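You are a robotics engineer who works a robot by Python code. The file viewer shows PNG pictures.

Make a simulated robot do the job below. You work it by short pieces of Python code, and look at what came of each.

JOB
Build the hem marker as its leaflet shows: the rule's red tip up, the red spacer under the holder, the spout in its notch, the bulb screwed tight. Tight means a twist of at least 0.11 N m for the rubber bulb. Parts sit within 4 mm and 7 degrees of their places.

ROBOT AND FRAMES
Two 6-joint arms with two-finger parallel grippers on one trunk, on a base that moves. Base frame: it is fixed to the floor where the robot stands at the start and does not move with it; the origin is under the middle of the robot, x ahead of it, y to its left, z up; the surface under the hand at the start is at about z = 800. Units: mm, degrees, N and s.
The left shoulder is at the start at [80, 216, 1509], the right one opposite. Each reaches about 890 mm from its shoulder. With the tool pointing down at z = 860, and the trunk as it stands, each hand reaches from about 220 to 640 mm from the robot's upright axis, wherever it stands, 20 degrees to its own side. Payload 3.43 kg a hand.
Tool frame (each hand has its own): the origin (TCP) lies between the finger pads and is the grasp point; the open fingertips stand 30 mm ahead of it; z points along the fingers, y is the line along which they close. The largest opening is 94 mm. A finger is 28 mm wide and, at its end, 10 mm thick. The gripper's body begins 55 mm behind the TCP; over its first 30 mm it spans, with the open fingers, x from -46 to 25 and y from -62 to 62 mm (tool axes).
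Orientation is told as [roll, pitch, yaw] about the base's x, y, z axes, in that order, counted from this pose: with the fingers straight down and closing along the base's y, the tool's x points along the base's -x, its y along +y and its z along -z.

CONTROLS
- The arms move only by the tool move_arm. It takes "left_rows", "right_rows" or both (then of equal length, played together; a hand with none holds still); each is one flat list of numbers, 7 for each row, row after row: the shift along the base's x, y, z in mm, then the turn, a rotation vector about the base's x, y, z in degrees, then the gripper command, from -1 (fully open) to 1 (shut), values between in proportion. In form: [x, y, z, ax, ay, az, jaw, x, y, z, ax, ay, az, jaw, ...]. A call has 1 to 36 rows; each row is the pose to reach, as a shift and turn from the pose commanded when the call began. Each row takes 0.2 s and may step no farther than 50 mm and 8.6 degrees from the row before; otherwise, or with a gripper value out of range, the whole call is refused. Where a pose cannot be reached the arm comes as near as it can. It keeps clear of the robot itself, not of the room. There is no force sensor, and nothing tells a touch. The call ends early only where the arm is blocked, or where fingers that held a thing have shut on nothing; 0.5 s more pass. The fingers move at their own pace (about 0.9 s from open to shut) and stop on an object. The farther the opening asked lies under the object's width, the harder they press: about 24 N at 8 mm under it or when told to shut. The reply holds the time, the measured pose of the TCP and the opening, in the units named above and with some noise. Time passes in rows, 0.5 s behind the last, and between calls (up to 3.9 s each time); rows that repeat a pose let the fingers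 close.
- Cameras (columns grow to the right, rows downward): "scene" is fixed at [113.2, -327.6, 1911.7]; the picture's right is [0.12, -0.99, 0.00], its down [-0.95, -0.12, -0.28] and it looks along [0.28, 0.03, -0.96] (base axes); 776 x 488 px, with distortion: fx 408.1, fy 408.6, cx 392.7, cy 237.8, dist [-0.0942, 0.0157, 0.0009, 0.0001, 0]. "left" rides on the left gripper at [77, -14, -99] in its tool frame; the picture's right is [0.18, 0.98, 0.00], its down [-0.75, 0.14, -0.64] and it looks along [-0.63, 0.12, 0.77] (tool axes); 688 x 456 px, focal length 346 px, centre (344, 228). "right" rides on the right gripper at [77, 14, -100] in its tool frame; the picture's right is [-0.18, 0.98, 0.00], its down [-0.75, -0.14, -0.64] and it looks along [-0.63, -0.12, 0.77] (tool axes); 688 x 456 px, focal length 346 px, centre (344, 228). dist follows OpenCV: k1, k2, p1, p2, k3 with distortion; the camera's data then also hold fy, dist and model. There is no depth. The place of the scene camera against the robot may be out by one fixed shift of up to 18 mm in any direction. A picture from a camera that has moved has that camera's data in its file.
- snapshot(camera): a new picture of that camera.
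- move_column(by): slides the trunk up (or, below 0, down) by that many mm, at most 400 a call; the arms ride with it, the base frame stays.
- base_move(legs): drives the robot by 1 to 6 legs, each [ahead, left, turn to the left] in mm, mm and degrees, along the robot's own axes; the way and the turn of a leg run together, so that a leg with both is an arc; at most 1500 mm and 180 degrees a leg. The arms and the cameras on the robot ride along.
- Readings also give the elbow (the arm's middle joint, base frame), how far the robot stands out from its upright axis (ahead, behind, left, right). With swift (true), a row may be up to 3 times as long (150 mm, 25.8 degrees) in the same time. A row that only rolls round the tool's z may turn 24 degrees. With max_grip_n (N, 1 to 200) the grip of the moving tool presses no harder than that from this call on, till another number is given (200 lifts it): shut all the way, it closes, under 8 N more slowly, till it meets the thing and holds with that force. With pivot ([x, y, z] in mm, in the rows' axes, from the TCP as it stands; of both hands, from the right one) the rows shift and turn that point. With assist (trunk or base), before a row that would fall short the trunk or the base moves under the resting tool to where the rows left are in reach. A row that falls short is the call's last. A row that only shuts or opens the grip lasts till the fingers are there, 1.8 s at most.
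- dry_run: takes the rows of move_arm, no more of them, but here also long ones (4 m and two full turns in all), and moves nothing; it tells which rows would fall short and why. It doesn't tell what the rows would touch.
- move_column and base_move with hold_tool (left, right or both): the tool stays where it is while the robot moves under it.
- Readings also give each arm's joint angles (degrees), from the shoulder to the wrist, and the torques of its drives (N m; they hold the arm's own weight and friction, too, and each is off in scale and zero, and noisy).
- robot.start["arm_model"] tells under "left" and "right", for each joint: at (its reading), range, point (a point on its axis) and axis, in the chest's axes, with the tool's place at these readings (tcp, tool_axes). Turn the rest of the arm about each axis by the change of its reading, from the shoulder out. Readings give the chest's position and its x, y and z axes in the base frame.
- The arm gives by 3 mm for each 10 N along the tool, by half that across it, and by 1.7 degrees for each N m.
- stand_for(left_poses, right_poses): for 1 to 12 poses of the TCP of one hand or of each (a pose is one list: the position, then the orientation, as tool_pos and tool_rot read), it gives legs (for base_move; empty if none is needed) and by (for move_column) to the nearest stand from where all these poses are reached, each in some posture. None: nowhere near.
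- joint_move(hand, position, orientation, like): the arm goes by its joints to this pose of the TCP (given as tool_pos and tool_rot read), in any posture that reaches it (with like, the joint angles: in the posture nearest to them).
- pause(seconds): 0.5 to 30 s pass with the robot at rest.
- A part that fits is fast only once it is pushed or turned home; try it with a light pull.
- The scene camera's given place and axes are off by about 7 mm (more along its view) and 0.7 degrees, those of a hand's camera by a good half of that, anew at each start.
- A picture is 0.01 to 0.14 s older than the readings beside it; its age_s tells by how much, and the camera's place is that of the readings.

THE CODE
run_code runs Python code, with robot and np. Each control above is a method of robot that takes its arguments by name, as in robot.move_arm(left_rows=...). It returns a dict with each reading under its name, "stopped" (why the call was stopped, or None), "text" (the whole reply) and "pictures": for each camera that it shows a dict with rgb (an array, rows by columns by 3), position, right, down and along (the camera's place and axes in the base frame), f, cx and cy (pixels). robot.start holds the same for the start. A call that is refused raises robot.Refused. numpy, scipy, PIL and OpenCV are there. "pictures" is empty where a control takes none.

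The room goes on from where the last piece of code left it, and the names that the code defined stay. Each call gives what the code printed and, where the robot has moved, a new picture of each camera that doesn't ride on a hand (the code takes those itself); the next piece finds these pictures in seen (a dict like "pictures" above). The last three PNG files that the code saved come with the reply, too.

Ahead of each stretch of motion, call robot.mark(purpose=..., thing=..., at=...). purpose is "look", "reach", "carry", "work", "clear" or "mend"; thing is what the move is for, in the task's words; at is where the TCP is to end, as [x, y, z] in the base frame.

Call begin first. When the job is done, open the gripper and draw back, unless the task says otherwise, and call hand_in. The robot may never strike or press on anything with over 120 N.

Request:
begin()

```text
The code runs in /workdir/runs/start0.
t: 0.0
left_tool_pos: [363.2, 288.2, 1020.6]
left_tool_rot: [0.0, -0.1, 0.0]
left_gripper_width: 94.1
left_joint angles: [14.3, -8.6, 0.0, 119.8, 0.0, -111.1, -14.3]
left_joint torques: [0.19, 6.53, 0.3, 5.31, 0.12, -0.09, -0.02]
left_elbow: [62.3, 211.6, 1143.9]
right_tool_pos: [413.4, -504.1, 1061.0]
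right_tool_rot: [-0.2, -0.1, 0.0]
right_gripper_width: 94.0
right_joint angles: [40.9, 15.9, 0.0, 98.1, 0.0, -114.0, -40.9]
right_joint torques: [-0.21, 11.66, 0.32, 6.2, 0.05, 0.04, -0.03]
right_elbow: [180.8, -304.8, 1168.5]
trunk travel left (down, up): [-840.0, 0.0]
robot x, y, heading: [1.3, -4.3, 0.1]
stands out: [467.0, 332.0, 350.0, 566.0]
chest position: [0.5, -1.2, 1508.3]
chest axes: [[1.0, 0.0, -0.0002], [0.0, 1.0, 0.0], [0.0002, 0.0, 1.0]]
at 0 s; pictures: scene
```

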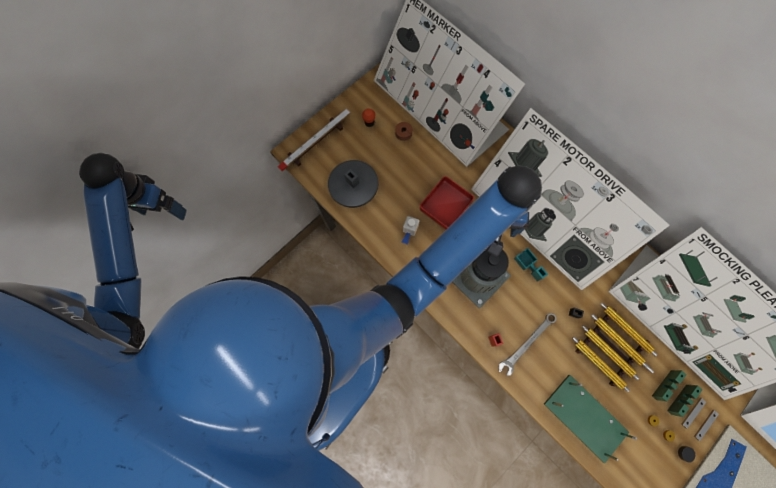

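```python
import cv2, numpy as np
from PIL import Image
print(robot.start.keys())
print(robot.start['arm_model'])
P={}
for c in ['scene','left','right']:
    r=robot.snapshot(camera=c); P[c]=r['pictures'][c]
    print({k:v for k,v in P[c].items() if k!='rgb'})
im=Image.fromarray(P['scene']['rgb'])
im.crop((260,0,580,300)).resize((1440,1350),Image.LANCZOS).save('s.png')
Image.fromarray(P['left']['rgb']).save('l.png')
Image.fromarray(P['right']['rgb']).resize((1376,912),Image.LANCZOS).save('r.png')
```

```text
dict_keys(['stopped', 'text', 't', 'left_tool_pos', 'left_tool_rot', 'left_gripper_width', 'left_joint angles', 'left_joint torques', 'left_elbow', 'right_tool_pos', 'right_tool_rot', 'right_gripper_width', 'right_joint angles', 'right_joint torques', 'right_elbow', 'trunk travel left (down, up)', 'robot x, y, heading', 'stands out', 'chest position', 'chest axes', 'pictures', 'arm_model'])
{'left': {'at': [14.33, -8.58, 0.0, 119.82, -0.01, -111.12, -14.34], 'range': [[-107.0, 107.0], [-66.0, 124.0], [0.0, 0.0], [2.0, 147.0], [-164.0, 164.0], [-115.0, 115.0], [-172.0, 172.0]], 'point': [[79.7, 215.7, 102.1], [79.8, 215.7, 0.2], [64.1, 211.7, -107.3], [62.9, 211.4, -363.7], [167.7, 238.1, -361.3], [362.7, 288.0, -283.1], [362.8, 288.0, -353.1]], 'axis': [[-0.0002, 0.0, 1.0], [0.2475, -0.9689, 0.0001], [0.0, 0.0, 0.0], [0.2475, -0.9689, 0.0001], [-0.903, -0.2307, -0.3625], [0.2476, -0.9689, 0.0], [-0.0024, -0.0006, 1.0]], 'slides': [False, False, False, False, False, False, False], 'tcp': [363.1, 288.1, -488.1], 'tool_axes': [[-1.0, 0.0002, -0.0024], [0.0002, 1.0, 0.0006], [0.0024, 0.0006, -1.0]]}, 'right': {'at': [40.9, 15.92, 0.0, 98.12, 0.0, -114.04, -40.9], 'range': [[-107.0, 107.0], [-66.0, 124.0], [0.0, 0.0], [2.0, 147.0], [-164.0, 164.0], [-115.0, 115.0], [-172.0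, 172.0]], 'point': [[79.7, -215.6, 102.1], [79.8, -215.6, 0.2], [102.3, -235.1, -104.3], [181.9, -304.0, -338.1], [263.4, -374.6, -330.5], [412.4, -503.7, -242.5], [412.4, -503.8, -312.5]], 'axis': [[0.0002, 0.0, -1.0], [-0.6548, -0.7558, -0.0001], [0.0, 0.0, 0.0], [-0.6548, -0.7558, -0.0001], [0.6902, -0.5979, 0.4076], [-0.6548, -0.7558, 0.0], [0.0001, -0.0001, -1.0]], 'slides': [False, False, False, False, False, False, False], 'tcp': [412.5, -503.8, -447.5], 'tool_axes': [[-1.0, 0.0001, -0.0001], [0.0001, 1.0, -0.0001], [0.0001, -0.0001, -1.0]]}}
{'position': array([ 113.2, -327.6, 1911.7]), 'right': array([ 0.1205, -0.9927,  0.    ]), 'down': array([-0.9519, -0.1156, -0.2837]), 'along': array([ 0.2816,  0.0342, -0.9589]), 'f': 408.1, 'cx': 392.7, 'cy': 237.8, 'fy': 408.6, 'dist': array([-0.0942,  0.0157,  0.0009,  0.0001,  0.    ]), 'model': 'radial', 'age_s': 0.027}
{'position': array([ 286.1,  273.9, 1120.1]), 'right': array([-1.850e-01,  9.827e-01,  8.000e-04]), 'down': array([0.7518, 0.141 , 0.6441]), 'along': array([ 0.6329,  0.1198, -0.7649]), 'f': 346.1, 'cx': 344.0, 'cy': 228.0, 'age_s': 0.046}
{'position': array([ 336.1, -489.5, 1158.3]), 'right': array([ 1.841e-01,  9.829e-01, -8.000e-04]), 'down': array([ 0.7538, -0.1407,  0.6418]), 'along': array([ 0.6308, -0.1186, -0.7668]), 'f': 346.1, 'cx': 344.0, 'cy': 228.0, 'age_s': 0.038}
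at 0 s; pictures: s.png, l.png, r.png
```

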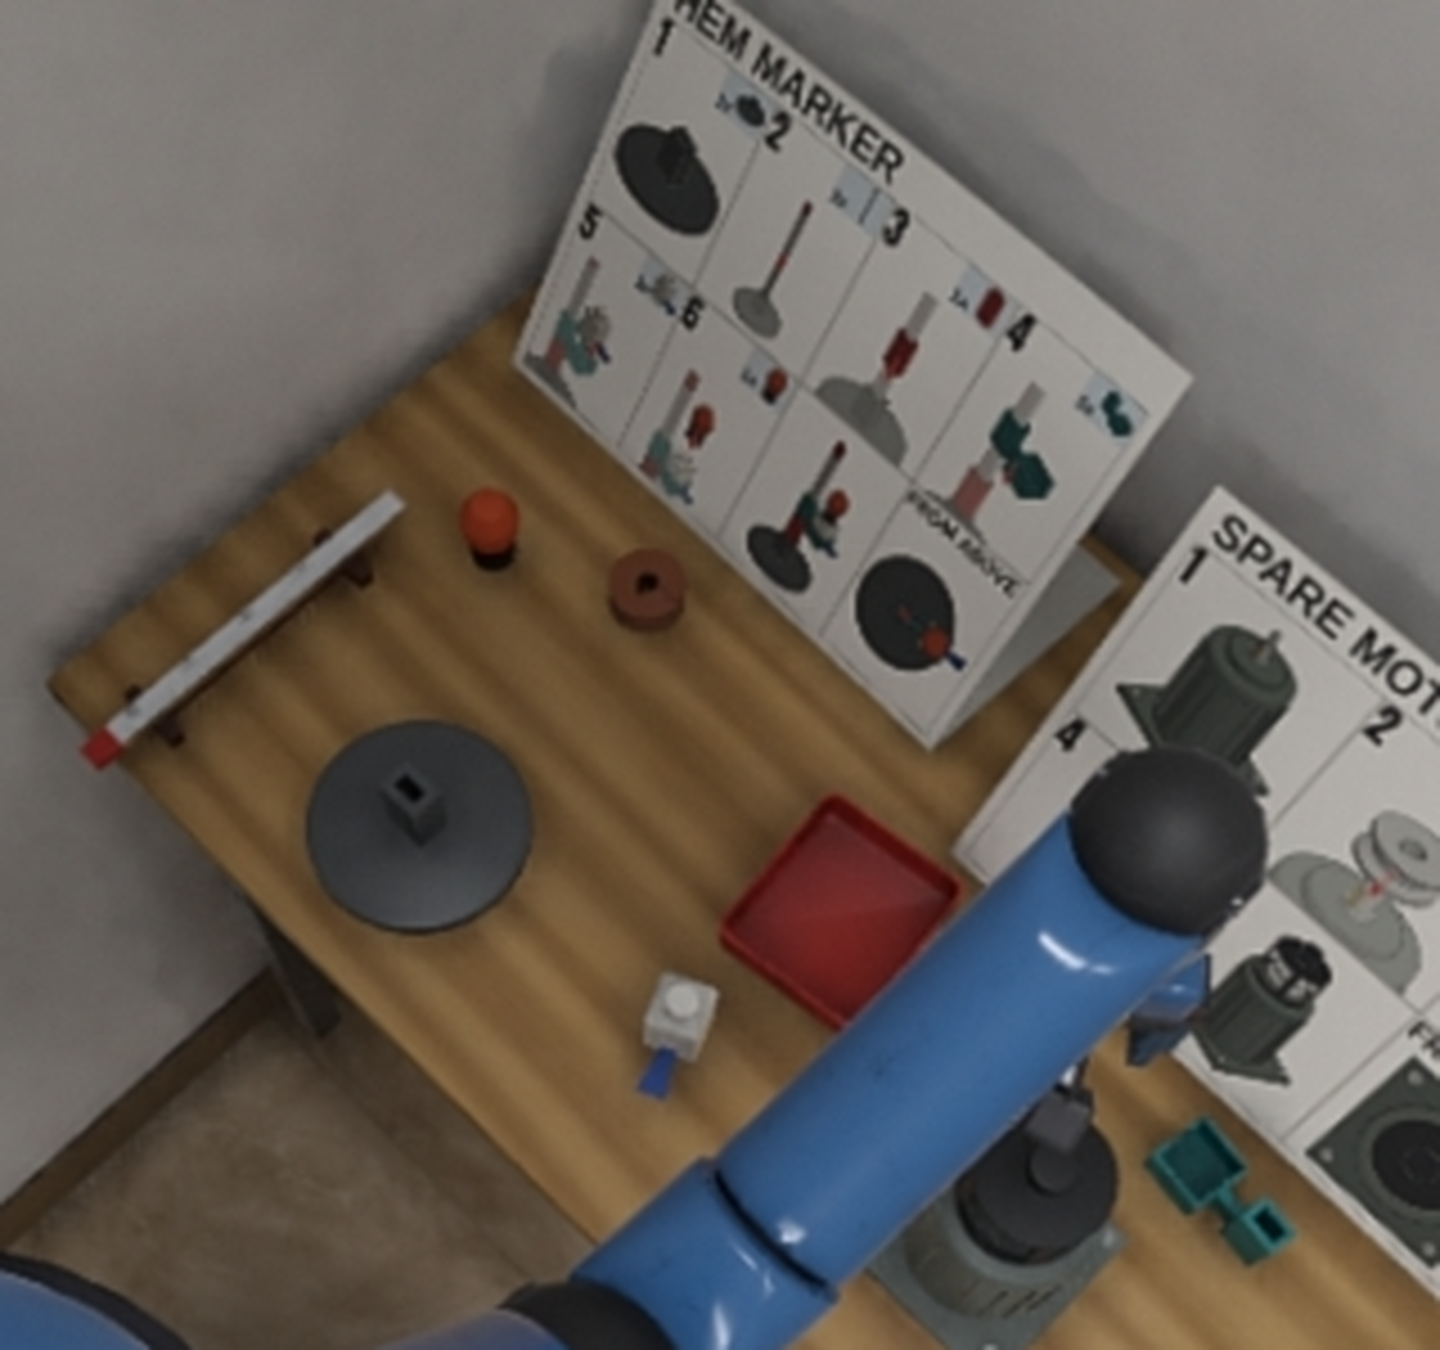

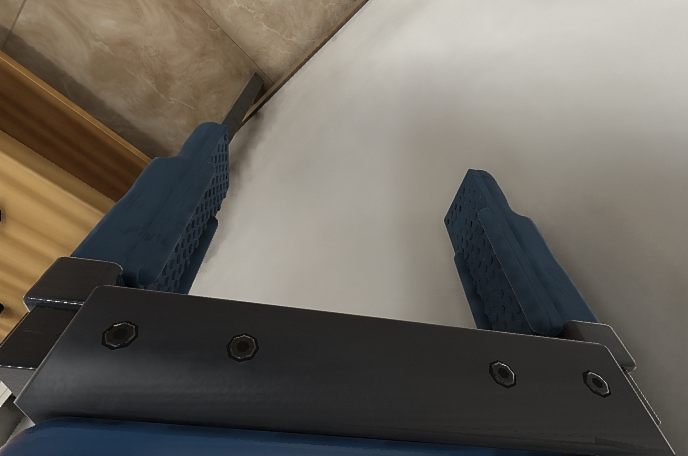

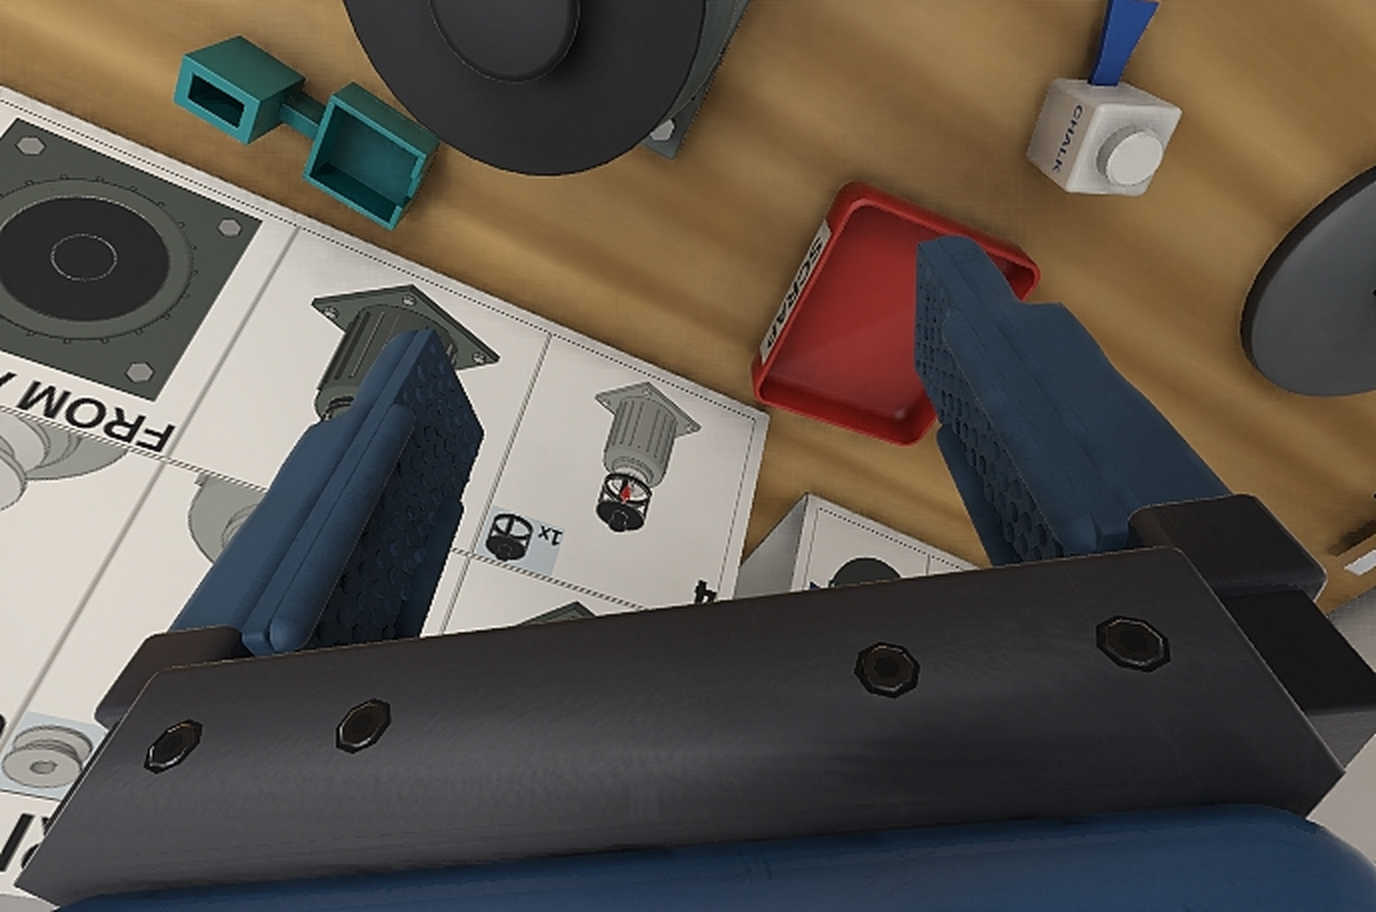

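```python
def stack(cam,n=8):
    ims=[];p=None
    for i in range(n):
        p=robot.snapshot(camera=cam)['pictures'][cam]; ims.append(p['rgb'].astype(np.float32))
    p=dict(p); p['rgb']=np.clip(np.mean(ims,0),0,255).astype(np.uint8); return p
S0=stack('scene',16)
def ray(p,u,v):
    if 'dist' in p:
        K=np.array([[p['f'],0,p['cx']],[0,p['fy'],p['cy']],[0,0,1]])
        x,y=cv2.undistortPoints(np.array([[[u,v]]],float),K,np.array(p['dist']))[0,0]
    else:
        x=(u-p['cx'])/p['f'];y=(v-p['cy'])/p['f']
    d=p['right']*x+p['down']*y+p['along']
    return np.array(p['position']),d/np.linalg.norm(d)
def atz(p,u,v,z):
    o,d=ray(p,u,v);return o+d*(z-o[2])/d[2]
def proj(p,X):
    X=np.array(X,float)-p['position']; c=np.array([X@p['right'],X@p['down'],X@p['along']])
    if 'dist' in p:
        K=np.array([[p['f'],0,p['cx']],[0,p['fy'],p['cy']],[0,0,1]])
        return cv2.projectPoints(c.reshape(1,3),np.zeros(3),np.zeros(3),K,np.array(p['dist']))[0][0,0]
    return np.array([p['cx']+p['f']*c[0]/c[2],p['cy']+p['f']*c[1]/c[2]])
def crop(p,box,s,name,grid=0):
    x0,y0,x1,y1=box
    a=cv2.resize(p['rgb'][y0:y1,x0:x1],None,fx=s,fy=s,interpolation=cv2.INTER_CUBIC).copy()
    if grid:
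        for x in range((x0//grid+1)*grid,x1,grid):
            X=int((x-x0+.5)*s); cv2.line(a,(X,0),(X,12),(255,255,0),1); cv2.putText(a,str(x),(X-12,26),0,.45,(255,255,0),1)
            for y in range((y0//grid+1)*grid,y1,grid):
                cv2.circle(a,(X,int((y-y0+.5)*s)),1,(0,255,255),-1)
        for y in range((y0//grid+1)*grid,y1,grid):
            Y=int((y-y0+.5)*s); cv2.line(a,(0,Y),(12,Y),(255,255,0),1); cv2.putText(a,str(y),(14,Y+4),0,.45,(255,255,0),1)
    Image.fromarray(a).save(name); return a
src=np.float32([[409,-8],[525,84],[467,166],[374,81]])
dst=np.float32([[0,0],[1400,0],[1400,1000],[0,1000]])
H=cv2.getPerspectiveTransform(src,dst)
w=cv2.warpPerspective(S0['rgb'],H,(1400,1000),flags=cv2.INTER_LANCZOS4)
w=cv2.addWeighted(w,2.0,cv2.GaussianBlur(w,(0,0),9),-0.8,0)
Image.fromarray(w).save('leaf.png')
crop(S0,(440,220,680,470),6,'b.png',20)
crop(S0,(265,90,445,260),8,'c.png',10)
print(robot.snapshot(camera='scene')['text'])
```

```text
taken
at 0 s; pictures: leaf.png, b.png, c.png
```

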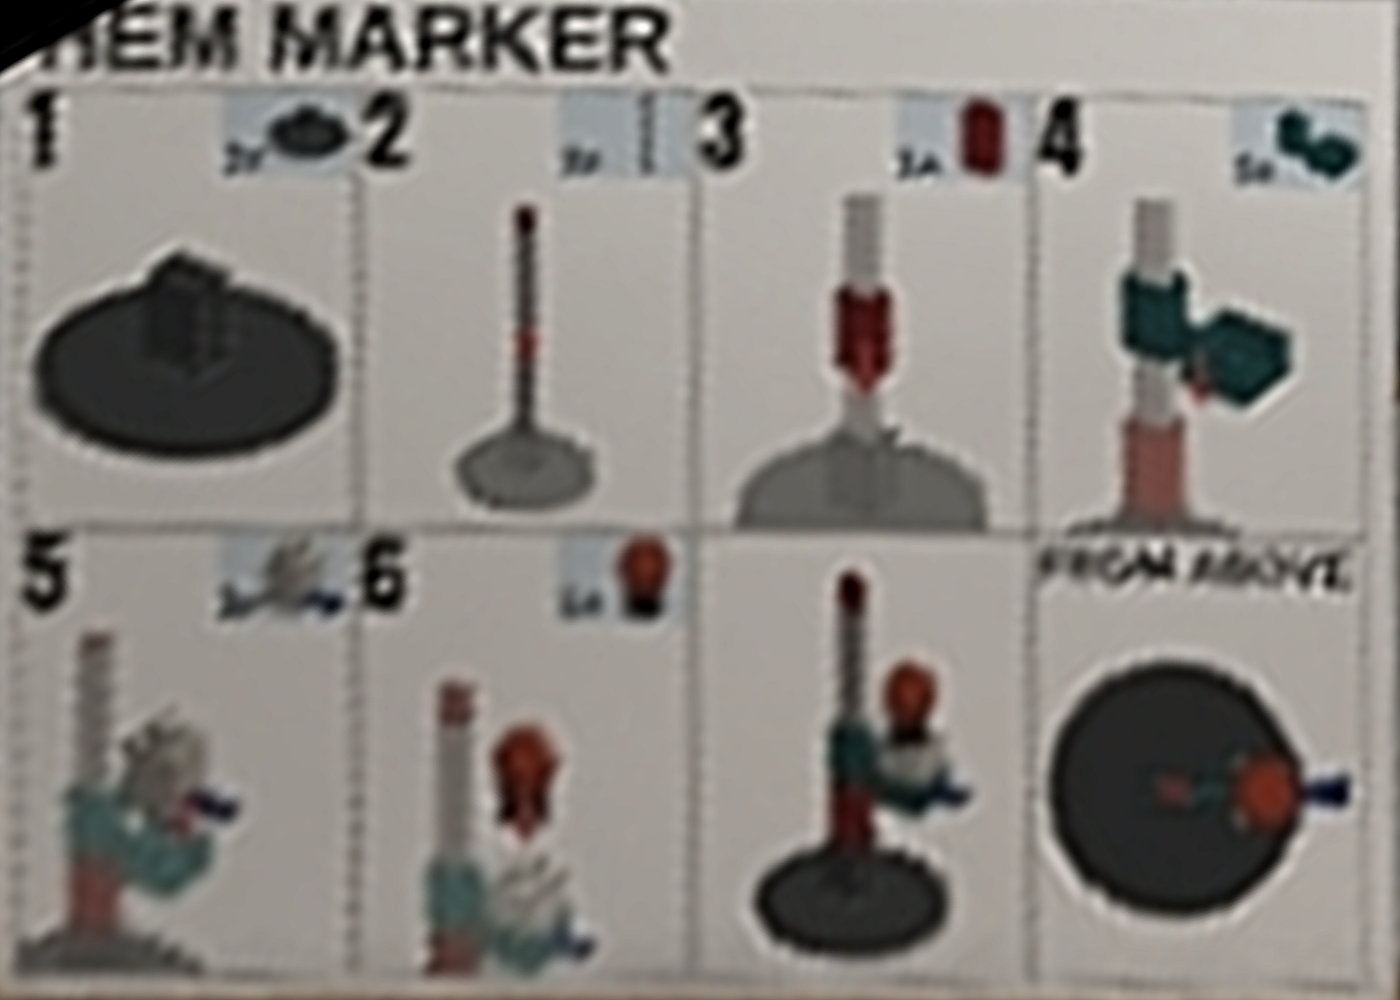

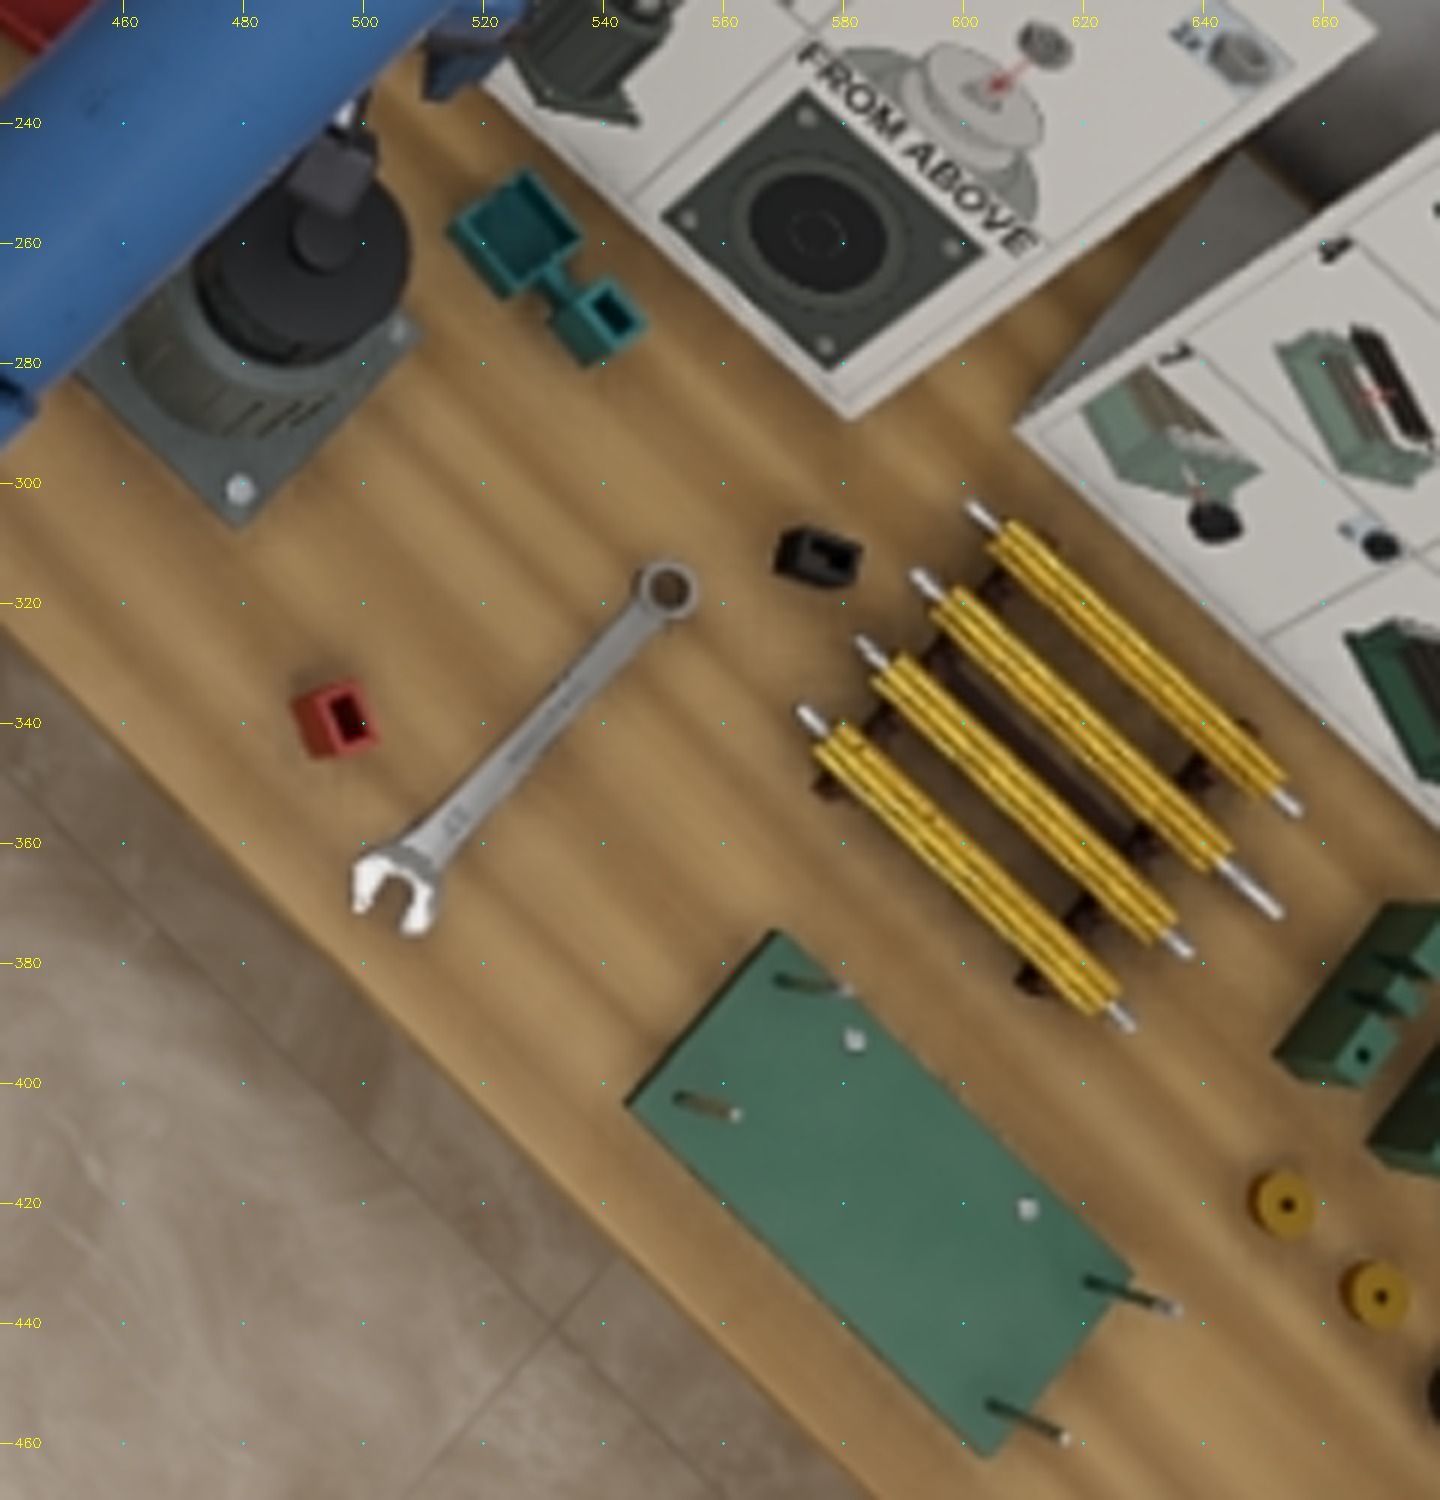

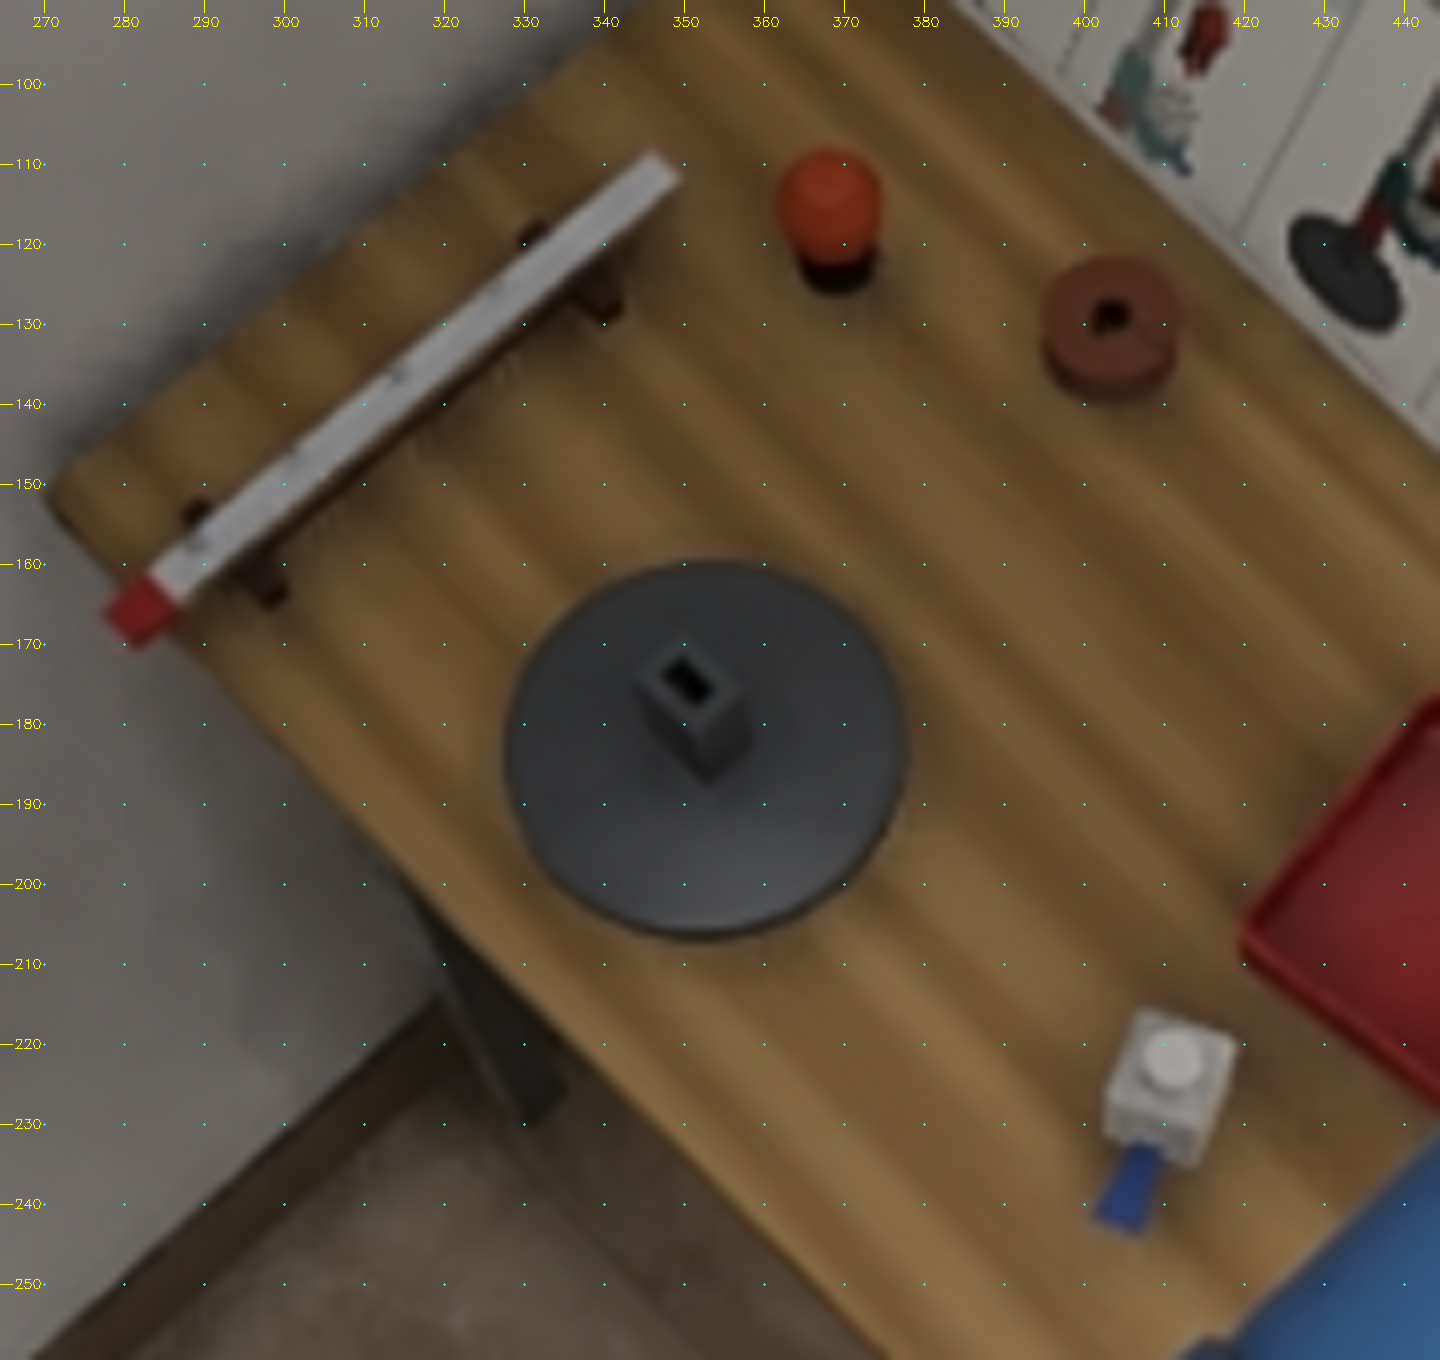

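```python
np.set_printoptions(precision=1,suppress=True)
R0=stack('right',8); L0=stack('left',4)
for n,(u,v,z) in dict(tc=(270,151,800),te1=(376,260,800),te2=(440,323,800),te3=(586,470,800),tl=(345,90,800),tb=(649,247,800),tb2=(503,120,800),
  disc=(352.5,182.7,808),dl=(327.3,183,808),dr=(377.7,183,808),sock=(350.5,174.7,850),red=(279.5,168.3,830),end=(348,110,830),r1=(293.5,159,815),r2=(336,123.5,815),
  bulb=(369,122,800),bulbt=(368,114,850),brown=(403.3,132,800),bot=(411,222,845),sp=(404,242,815),spacer=(497,338.8,845),hs=(541.5,271,840),hc=(526,256.5,820),motor=(493,258,960),
  lf1=(374,81,800),lf2=(467,166,800),wall=(253,275,0),wall2=(320,216,0)).items():
    print(n,atz(S0,u,v,z))
# top-down map
xs=np.arange(900,-300,-1.0); ys=np.arange(400,-1000,-1.0)
Y,X=np.meshgrid(ys,xs)
def projN(p,X):
    c=(X-p['position'])@np.array([p['right'],p['down'],p['along']]).T
    x=c[...,0]/c[...,2];y=c[...,1]/c[...,2]
    if 'dist' in p:
        k1,k2,p1,p2,k3=p['dist'];r2=x*x+y*y;k=1+k1*r2+k2*r2*r2
        x,y=x*k+2*p1*x*y+p2*(r2+2*x*x),y*k+p1*(r2+2*y*y)+2*p2*x*y
    return np.stack([p['cx']+p['f']*x,p['cy']+p.get('fy',p['f'])*y],-1)
uv=projN(S0,np.stack([X,Y,X*0+800],-1)).astype(np.float32)
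m=cv2.remap(S0['rgb'],uv[...,0],uv[...,1],cv2.INTER_CUBIC)
for x in range(-200,900,100):
    cv2.line(m,(0,900-x),(1400,900-x),(255,255,0),1);cv2.putText(m,str(x),(0,897-x),0,.5,(255,255,0),1)
for y in range(-900,400,100):
    cv2.line(m,(400-y,0),(400-y,1200),(255,255,0),1);cv2.putText(m,str(y),(402-y,14),0,.5,(255,255,0),1)
Image.fromarray(m).save('map.png')
crop(R0,(70,0,250,130),8,'a.png',10)
crop(R0,(490,0,620,110),8,'b.png',10)
```

```text
tc [670.3 120.2 800. ]
te1 [ 369.9 -249.4  800. ]
te2 [ 218.2 -442.9  800. ]
te3 [-110.7 -849.6  800. ]
tl [915.4 -74.8 800. ]
tb [  502.8 -1036.8   800. ]
tb2 [ 866.6 -587.   800. ]
disc [ 590.9 -150.3  808. ]
dl [581.3 -76.4 808. ]
dr [ 598.8 -224.2  808. ]
sock [ 596.7 -147.6  850. ]
red [602.3  67.4 830. ]
end [ 821.8 -102.7  830. ]
r1 [644.1  36.9 815. ]
r2 [779.3 -70.3 815. ]
bulb [ 805.6 -168.8  800. ]
bulbt [ 801.7 -169.   850. ]
brown [ 782.8 -279.4  800. ]
bot [ 477.6 -334.2  845. ]
sp [ 426.9 -321.3  815. ]
spacer [ 190.7 -587.9  845. ]
hs [ 383.7 -700.7  840. ]
hc [ 424.8 -663.1  820. ]
motor [ 371.5 -539.8  960. ]
lf1 [ 960.9 -163.2  800. ]
lf2 [ 690.7 -483.2  800. ]
wall [408.7 385.5   0. ]
wall2 [743.3 113.7   0. ]
at 0 s; pictures: map.png, a.png, b.png
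```

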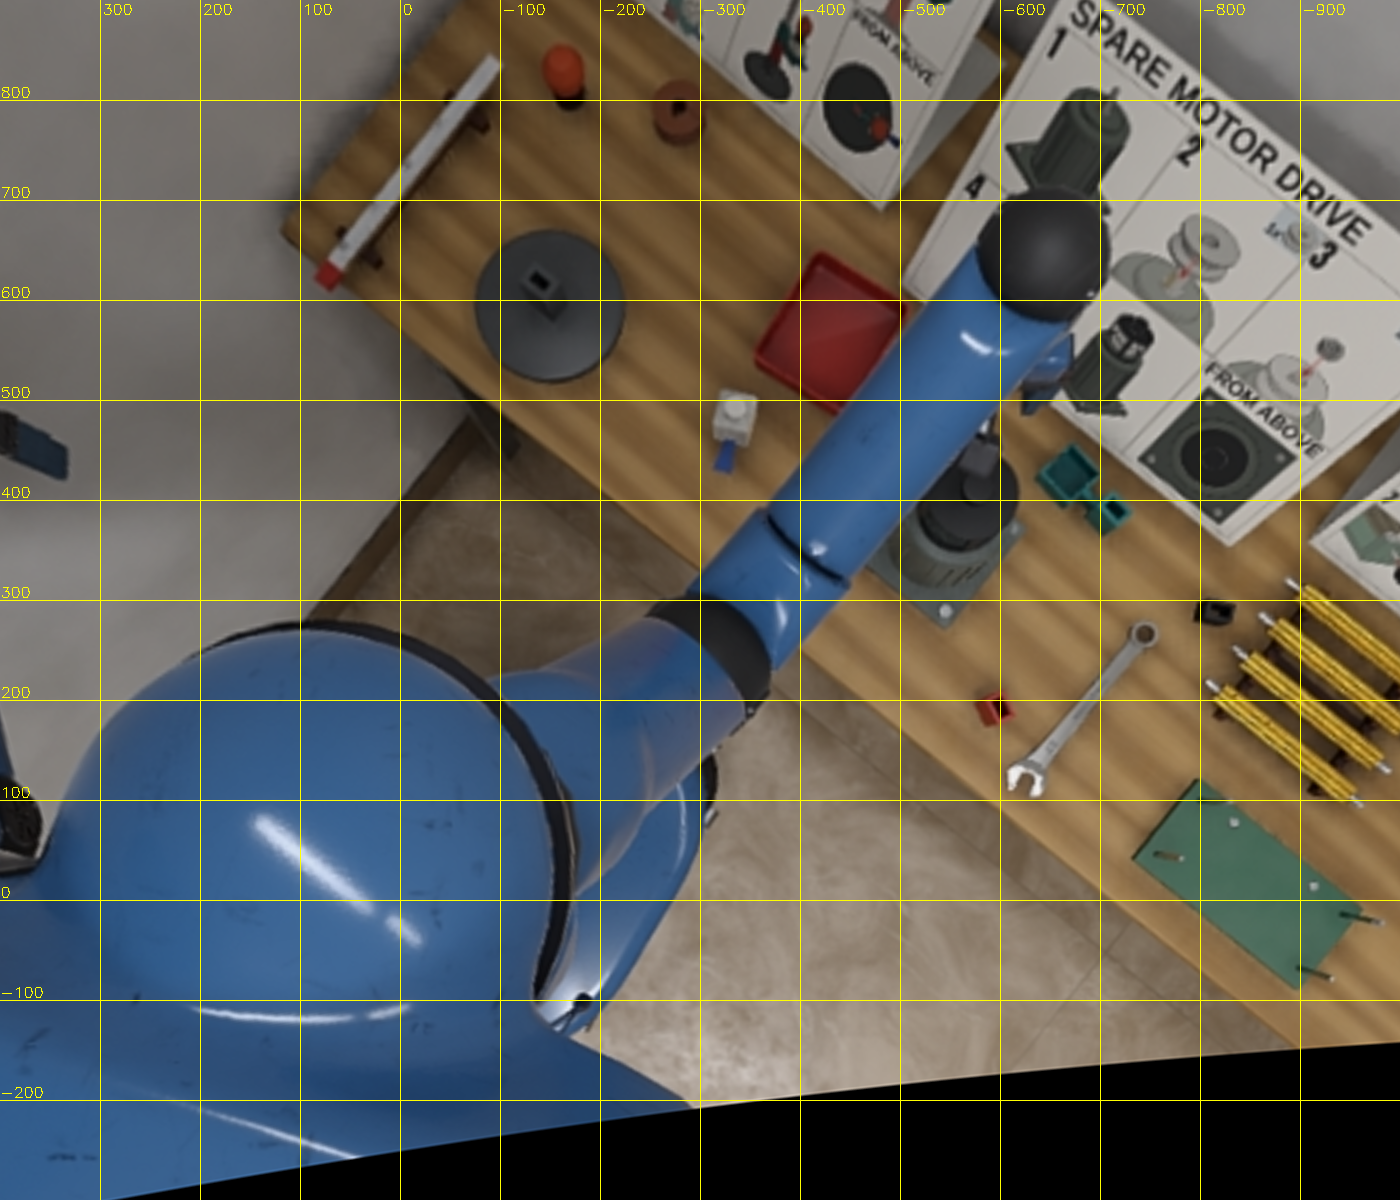

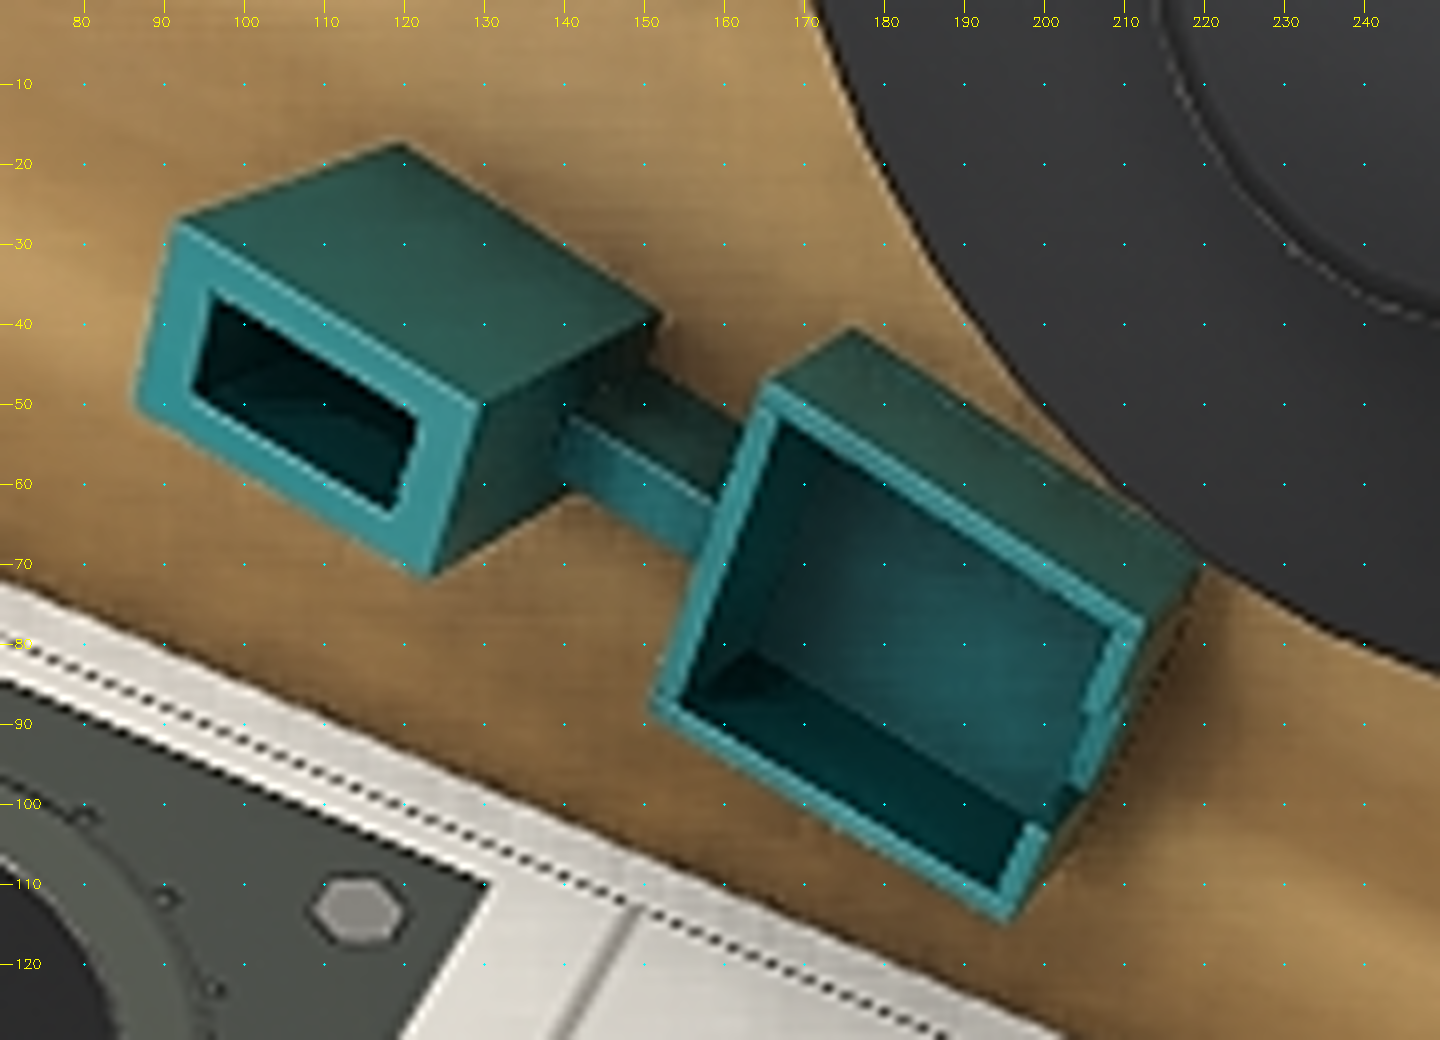

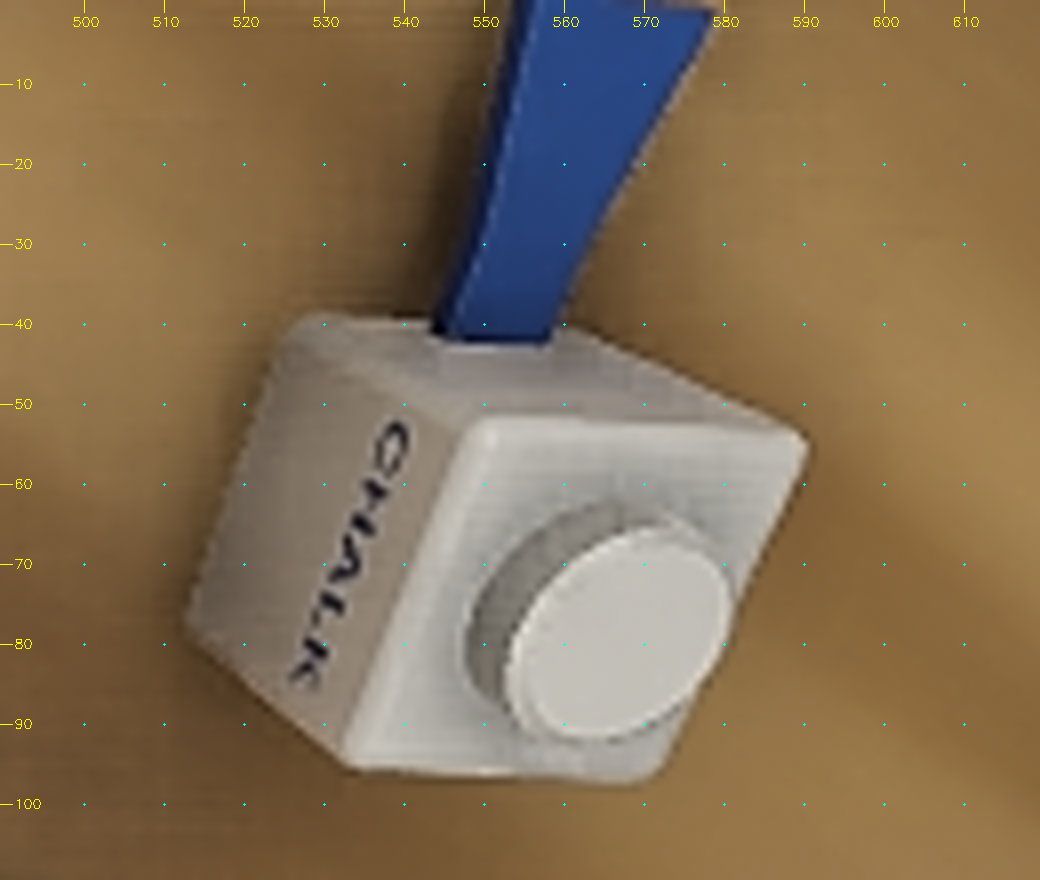

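```python
from scipy.spatial.transform import Rotation as Rot, Slerp
from scipy.optimize import least_squares
def hgt(p,bot,top,z=800):
    B=atz(p,*bot,z);o,d=ray(p,*top);t=((B-o)[:2]@d[:2])/(d[:2]@d[:2]);return B,o+t*d
print(hgt(R0,(119.5,17.2),(91.3,26.8)),hgt(R0,(152.3,38.8),(129.8,49.7)),hgt(R0,(176,40.2),(165,46.8)),hgt(R0,(512.5,78),(533,95.5)))
def quad(p,pts,z):
    Q=np.array([atz(p,*q,z) for q in pts]);E=np.roll(Q,-1,0)-Q
    print('c',Q.mean(0),'len',np.linalg.norm(E,axis=1),'ang',np.degrees(np.arctan2(E[:,1],E[:,0])));return Q
quad(R0,[(91.3,26.8),(129.8,49.7),(123.2,71.8),(86,50.3)],840)
quad(R0,[(96,35.8),(122,51.3),(118.3,63.6),(93.3,48.7)],840)
quad(R0,[(165,46.8),(212.8,77.3),(195.3,115),(150.3,88)],822)
quad(R0,[(549,51),(591.5,52.5),(571,98),(532.5,95.5)],845)
AM=robot.start['arm_model']
def fk(h,q,full=False):
    m=AM[h];R=np.eye(3);t=np.zeros(3);pts=[]
    for i in range(7):
        p=np.array(m['point'][i]);pts.append(R@p+t)
        if i==2: continue
        a=np.array(m['axis'][i]);Ri=Rot.from_rotvec(a/np.linalg.norm(a)*np.radians(q[i]-m['at'][i])).as_matrix()
        t=R@(p-Ri@p)+t;R=R@Ri
    out=(R@np.array(m['tcp'])+t,R@np.array(m['tool_axes']).T)
    return out+(pts,) if full else out
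for h in AM: print(h,fk(h,[0]*7,True))
crop(S0,(335,160,370,195),30,'a.png',5)
crop(S0,(480,325,512,355),30,'b.png',5)
crop(S0,(270,100,385,175),12,'c.png',5)
```

```text
(array([ 352.3, -697.1,  800. ]), array([ 352.1, -697.1,  844.8])) (array([ 373.5, -677.5,  800. ]), array([ 373. , -677.6,  843.1])) (array([ 378.7, -656.4,  800. ]), array([ 378.6, -656.5,  825.7])) (array([ 471.1, -345.2,  800. ]), array([ 471.3, -345.4,  849.1]))
c [ 370.3 -697.7  840. ] len [29.6 21.7 29.7 21.4] ang [  44.8  -46.6 -135.8  133.4]
c [ 370.2 -697.9  840. ] len [20.2 12.  19.8 11.7] ang [  44.3  -47.2 -136.5  134.6]
c [ 410.1 -659.   822. ] len [44.1 44.4 44.  43.7] ang [  43.8  -46.7 -137.1  133.4]
c [ 459.3 -322.9  845. ] len [35.6 37.4 35.4 36.3] ang [  77.6  -12.5 -104.2  167.9]
left (array([  79.9,  215.7, -884.8]), array([[-1.,  0.,  0.],
       [ 0.,  1., -0.],
       [-0., -0., -1.]]), [array([ 79.7, 215.7, 102.1]), array([ 79.8, 215.7,   0.2]), array([  79.8,  215.7, -108.5]), array([ 116.8,  215.7, -362.2]), array([  79.9,  215.6, -463.9]), array([  79.9,  215.7, -679.8]), array([  79.8,  215.7, -749.8])])
right (array([  80.1, -215.6, -884.6]), array([[-1.,  0.,  0.],
       [ 0.,  1., -0.],
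       [-0., -0., -1.]]), [array([  79.7, -215.6,  102.1]), array([  79.8, -215.5,    0.2]), array([  79.8, -215.6, -108.5]), array([ 116.9, -215.6, -362.2]), array([  79.9, -215.5, -463.7]), array([  80. , -215.6, -679.6]), array([  80. , -215.6, -749.6])])
at 0 s; pictures: a.png, b.png, c.png
```

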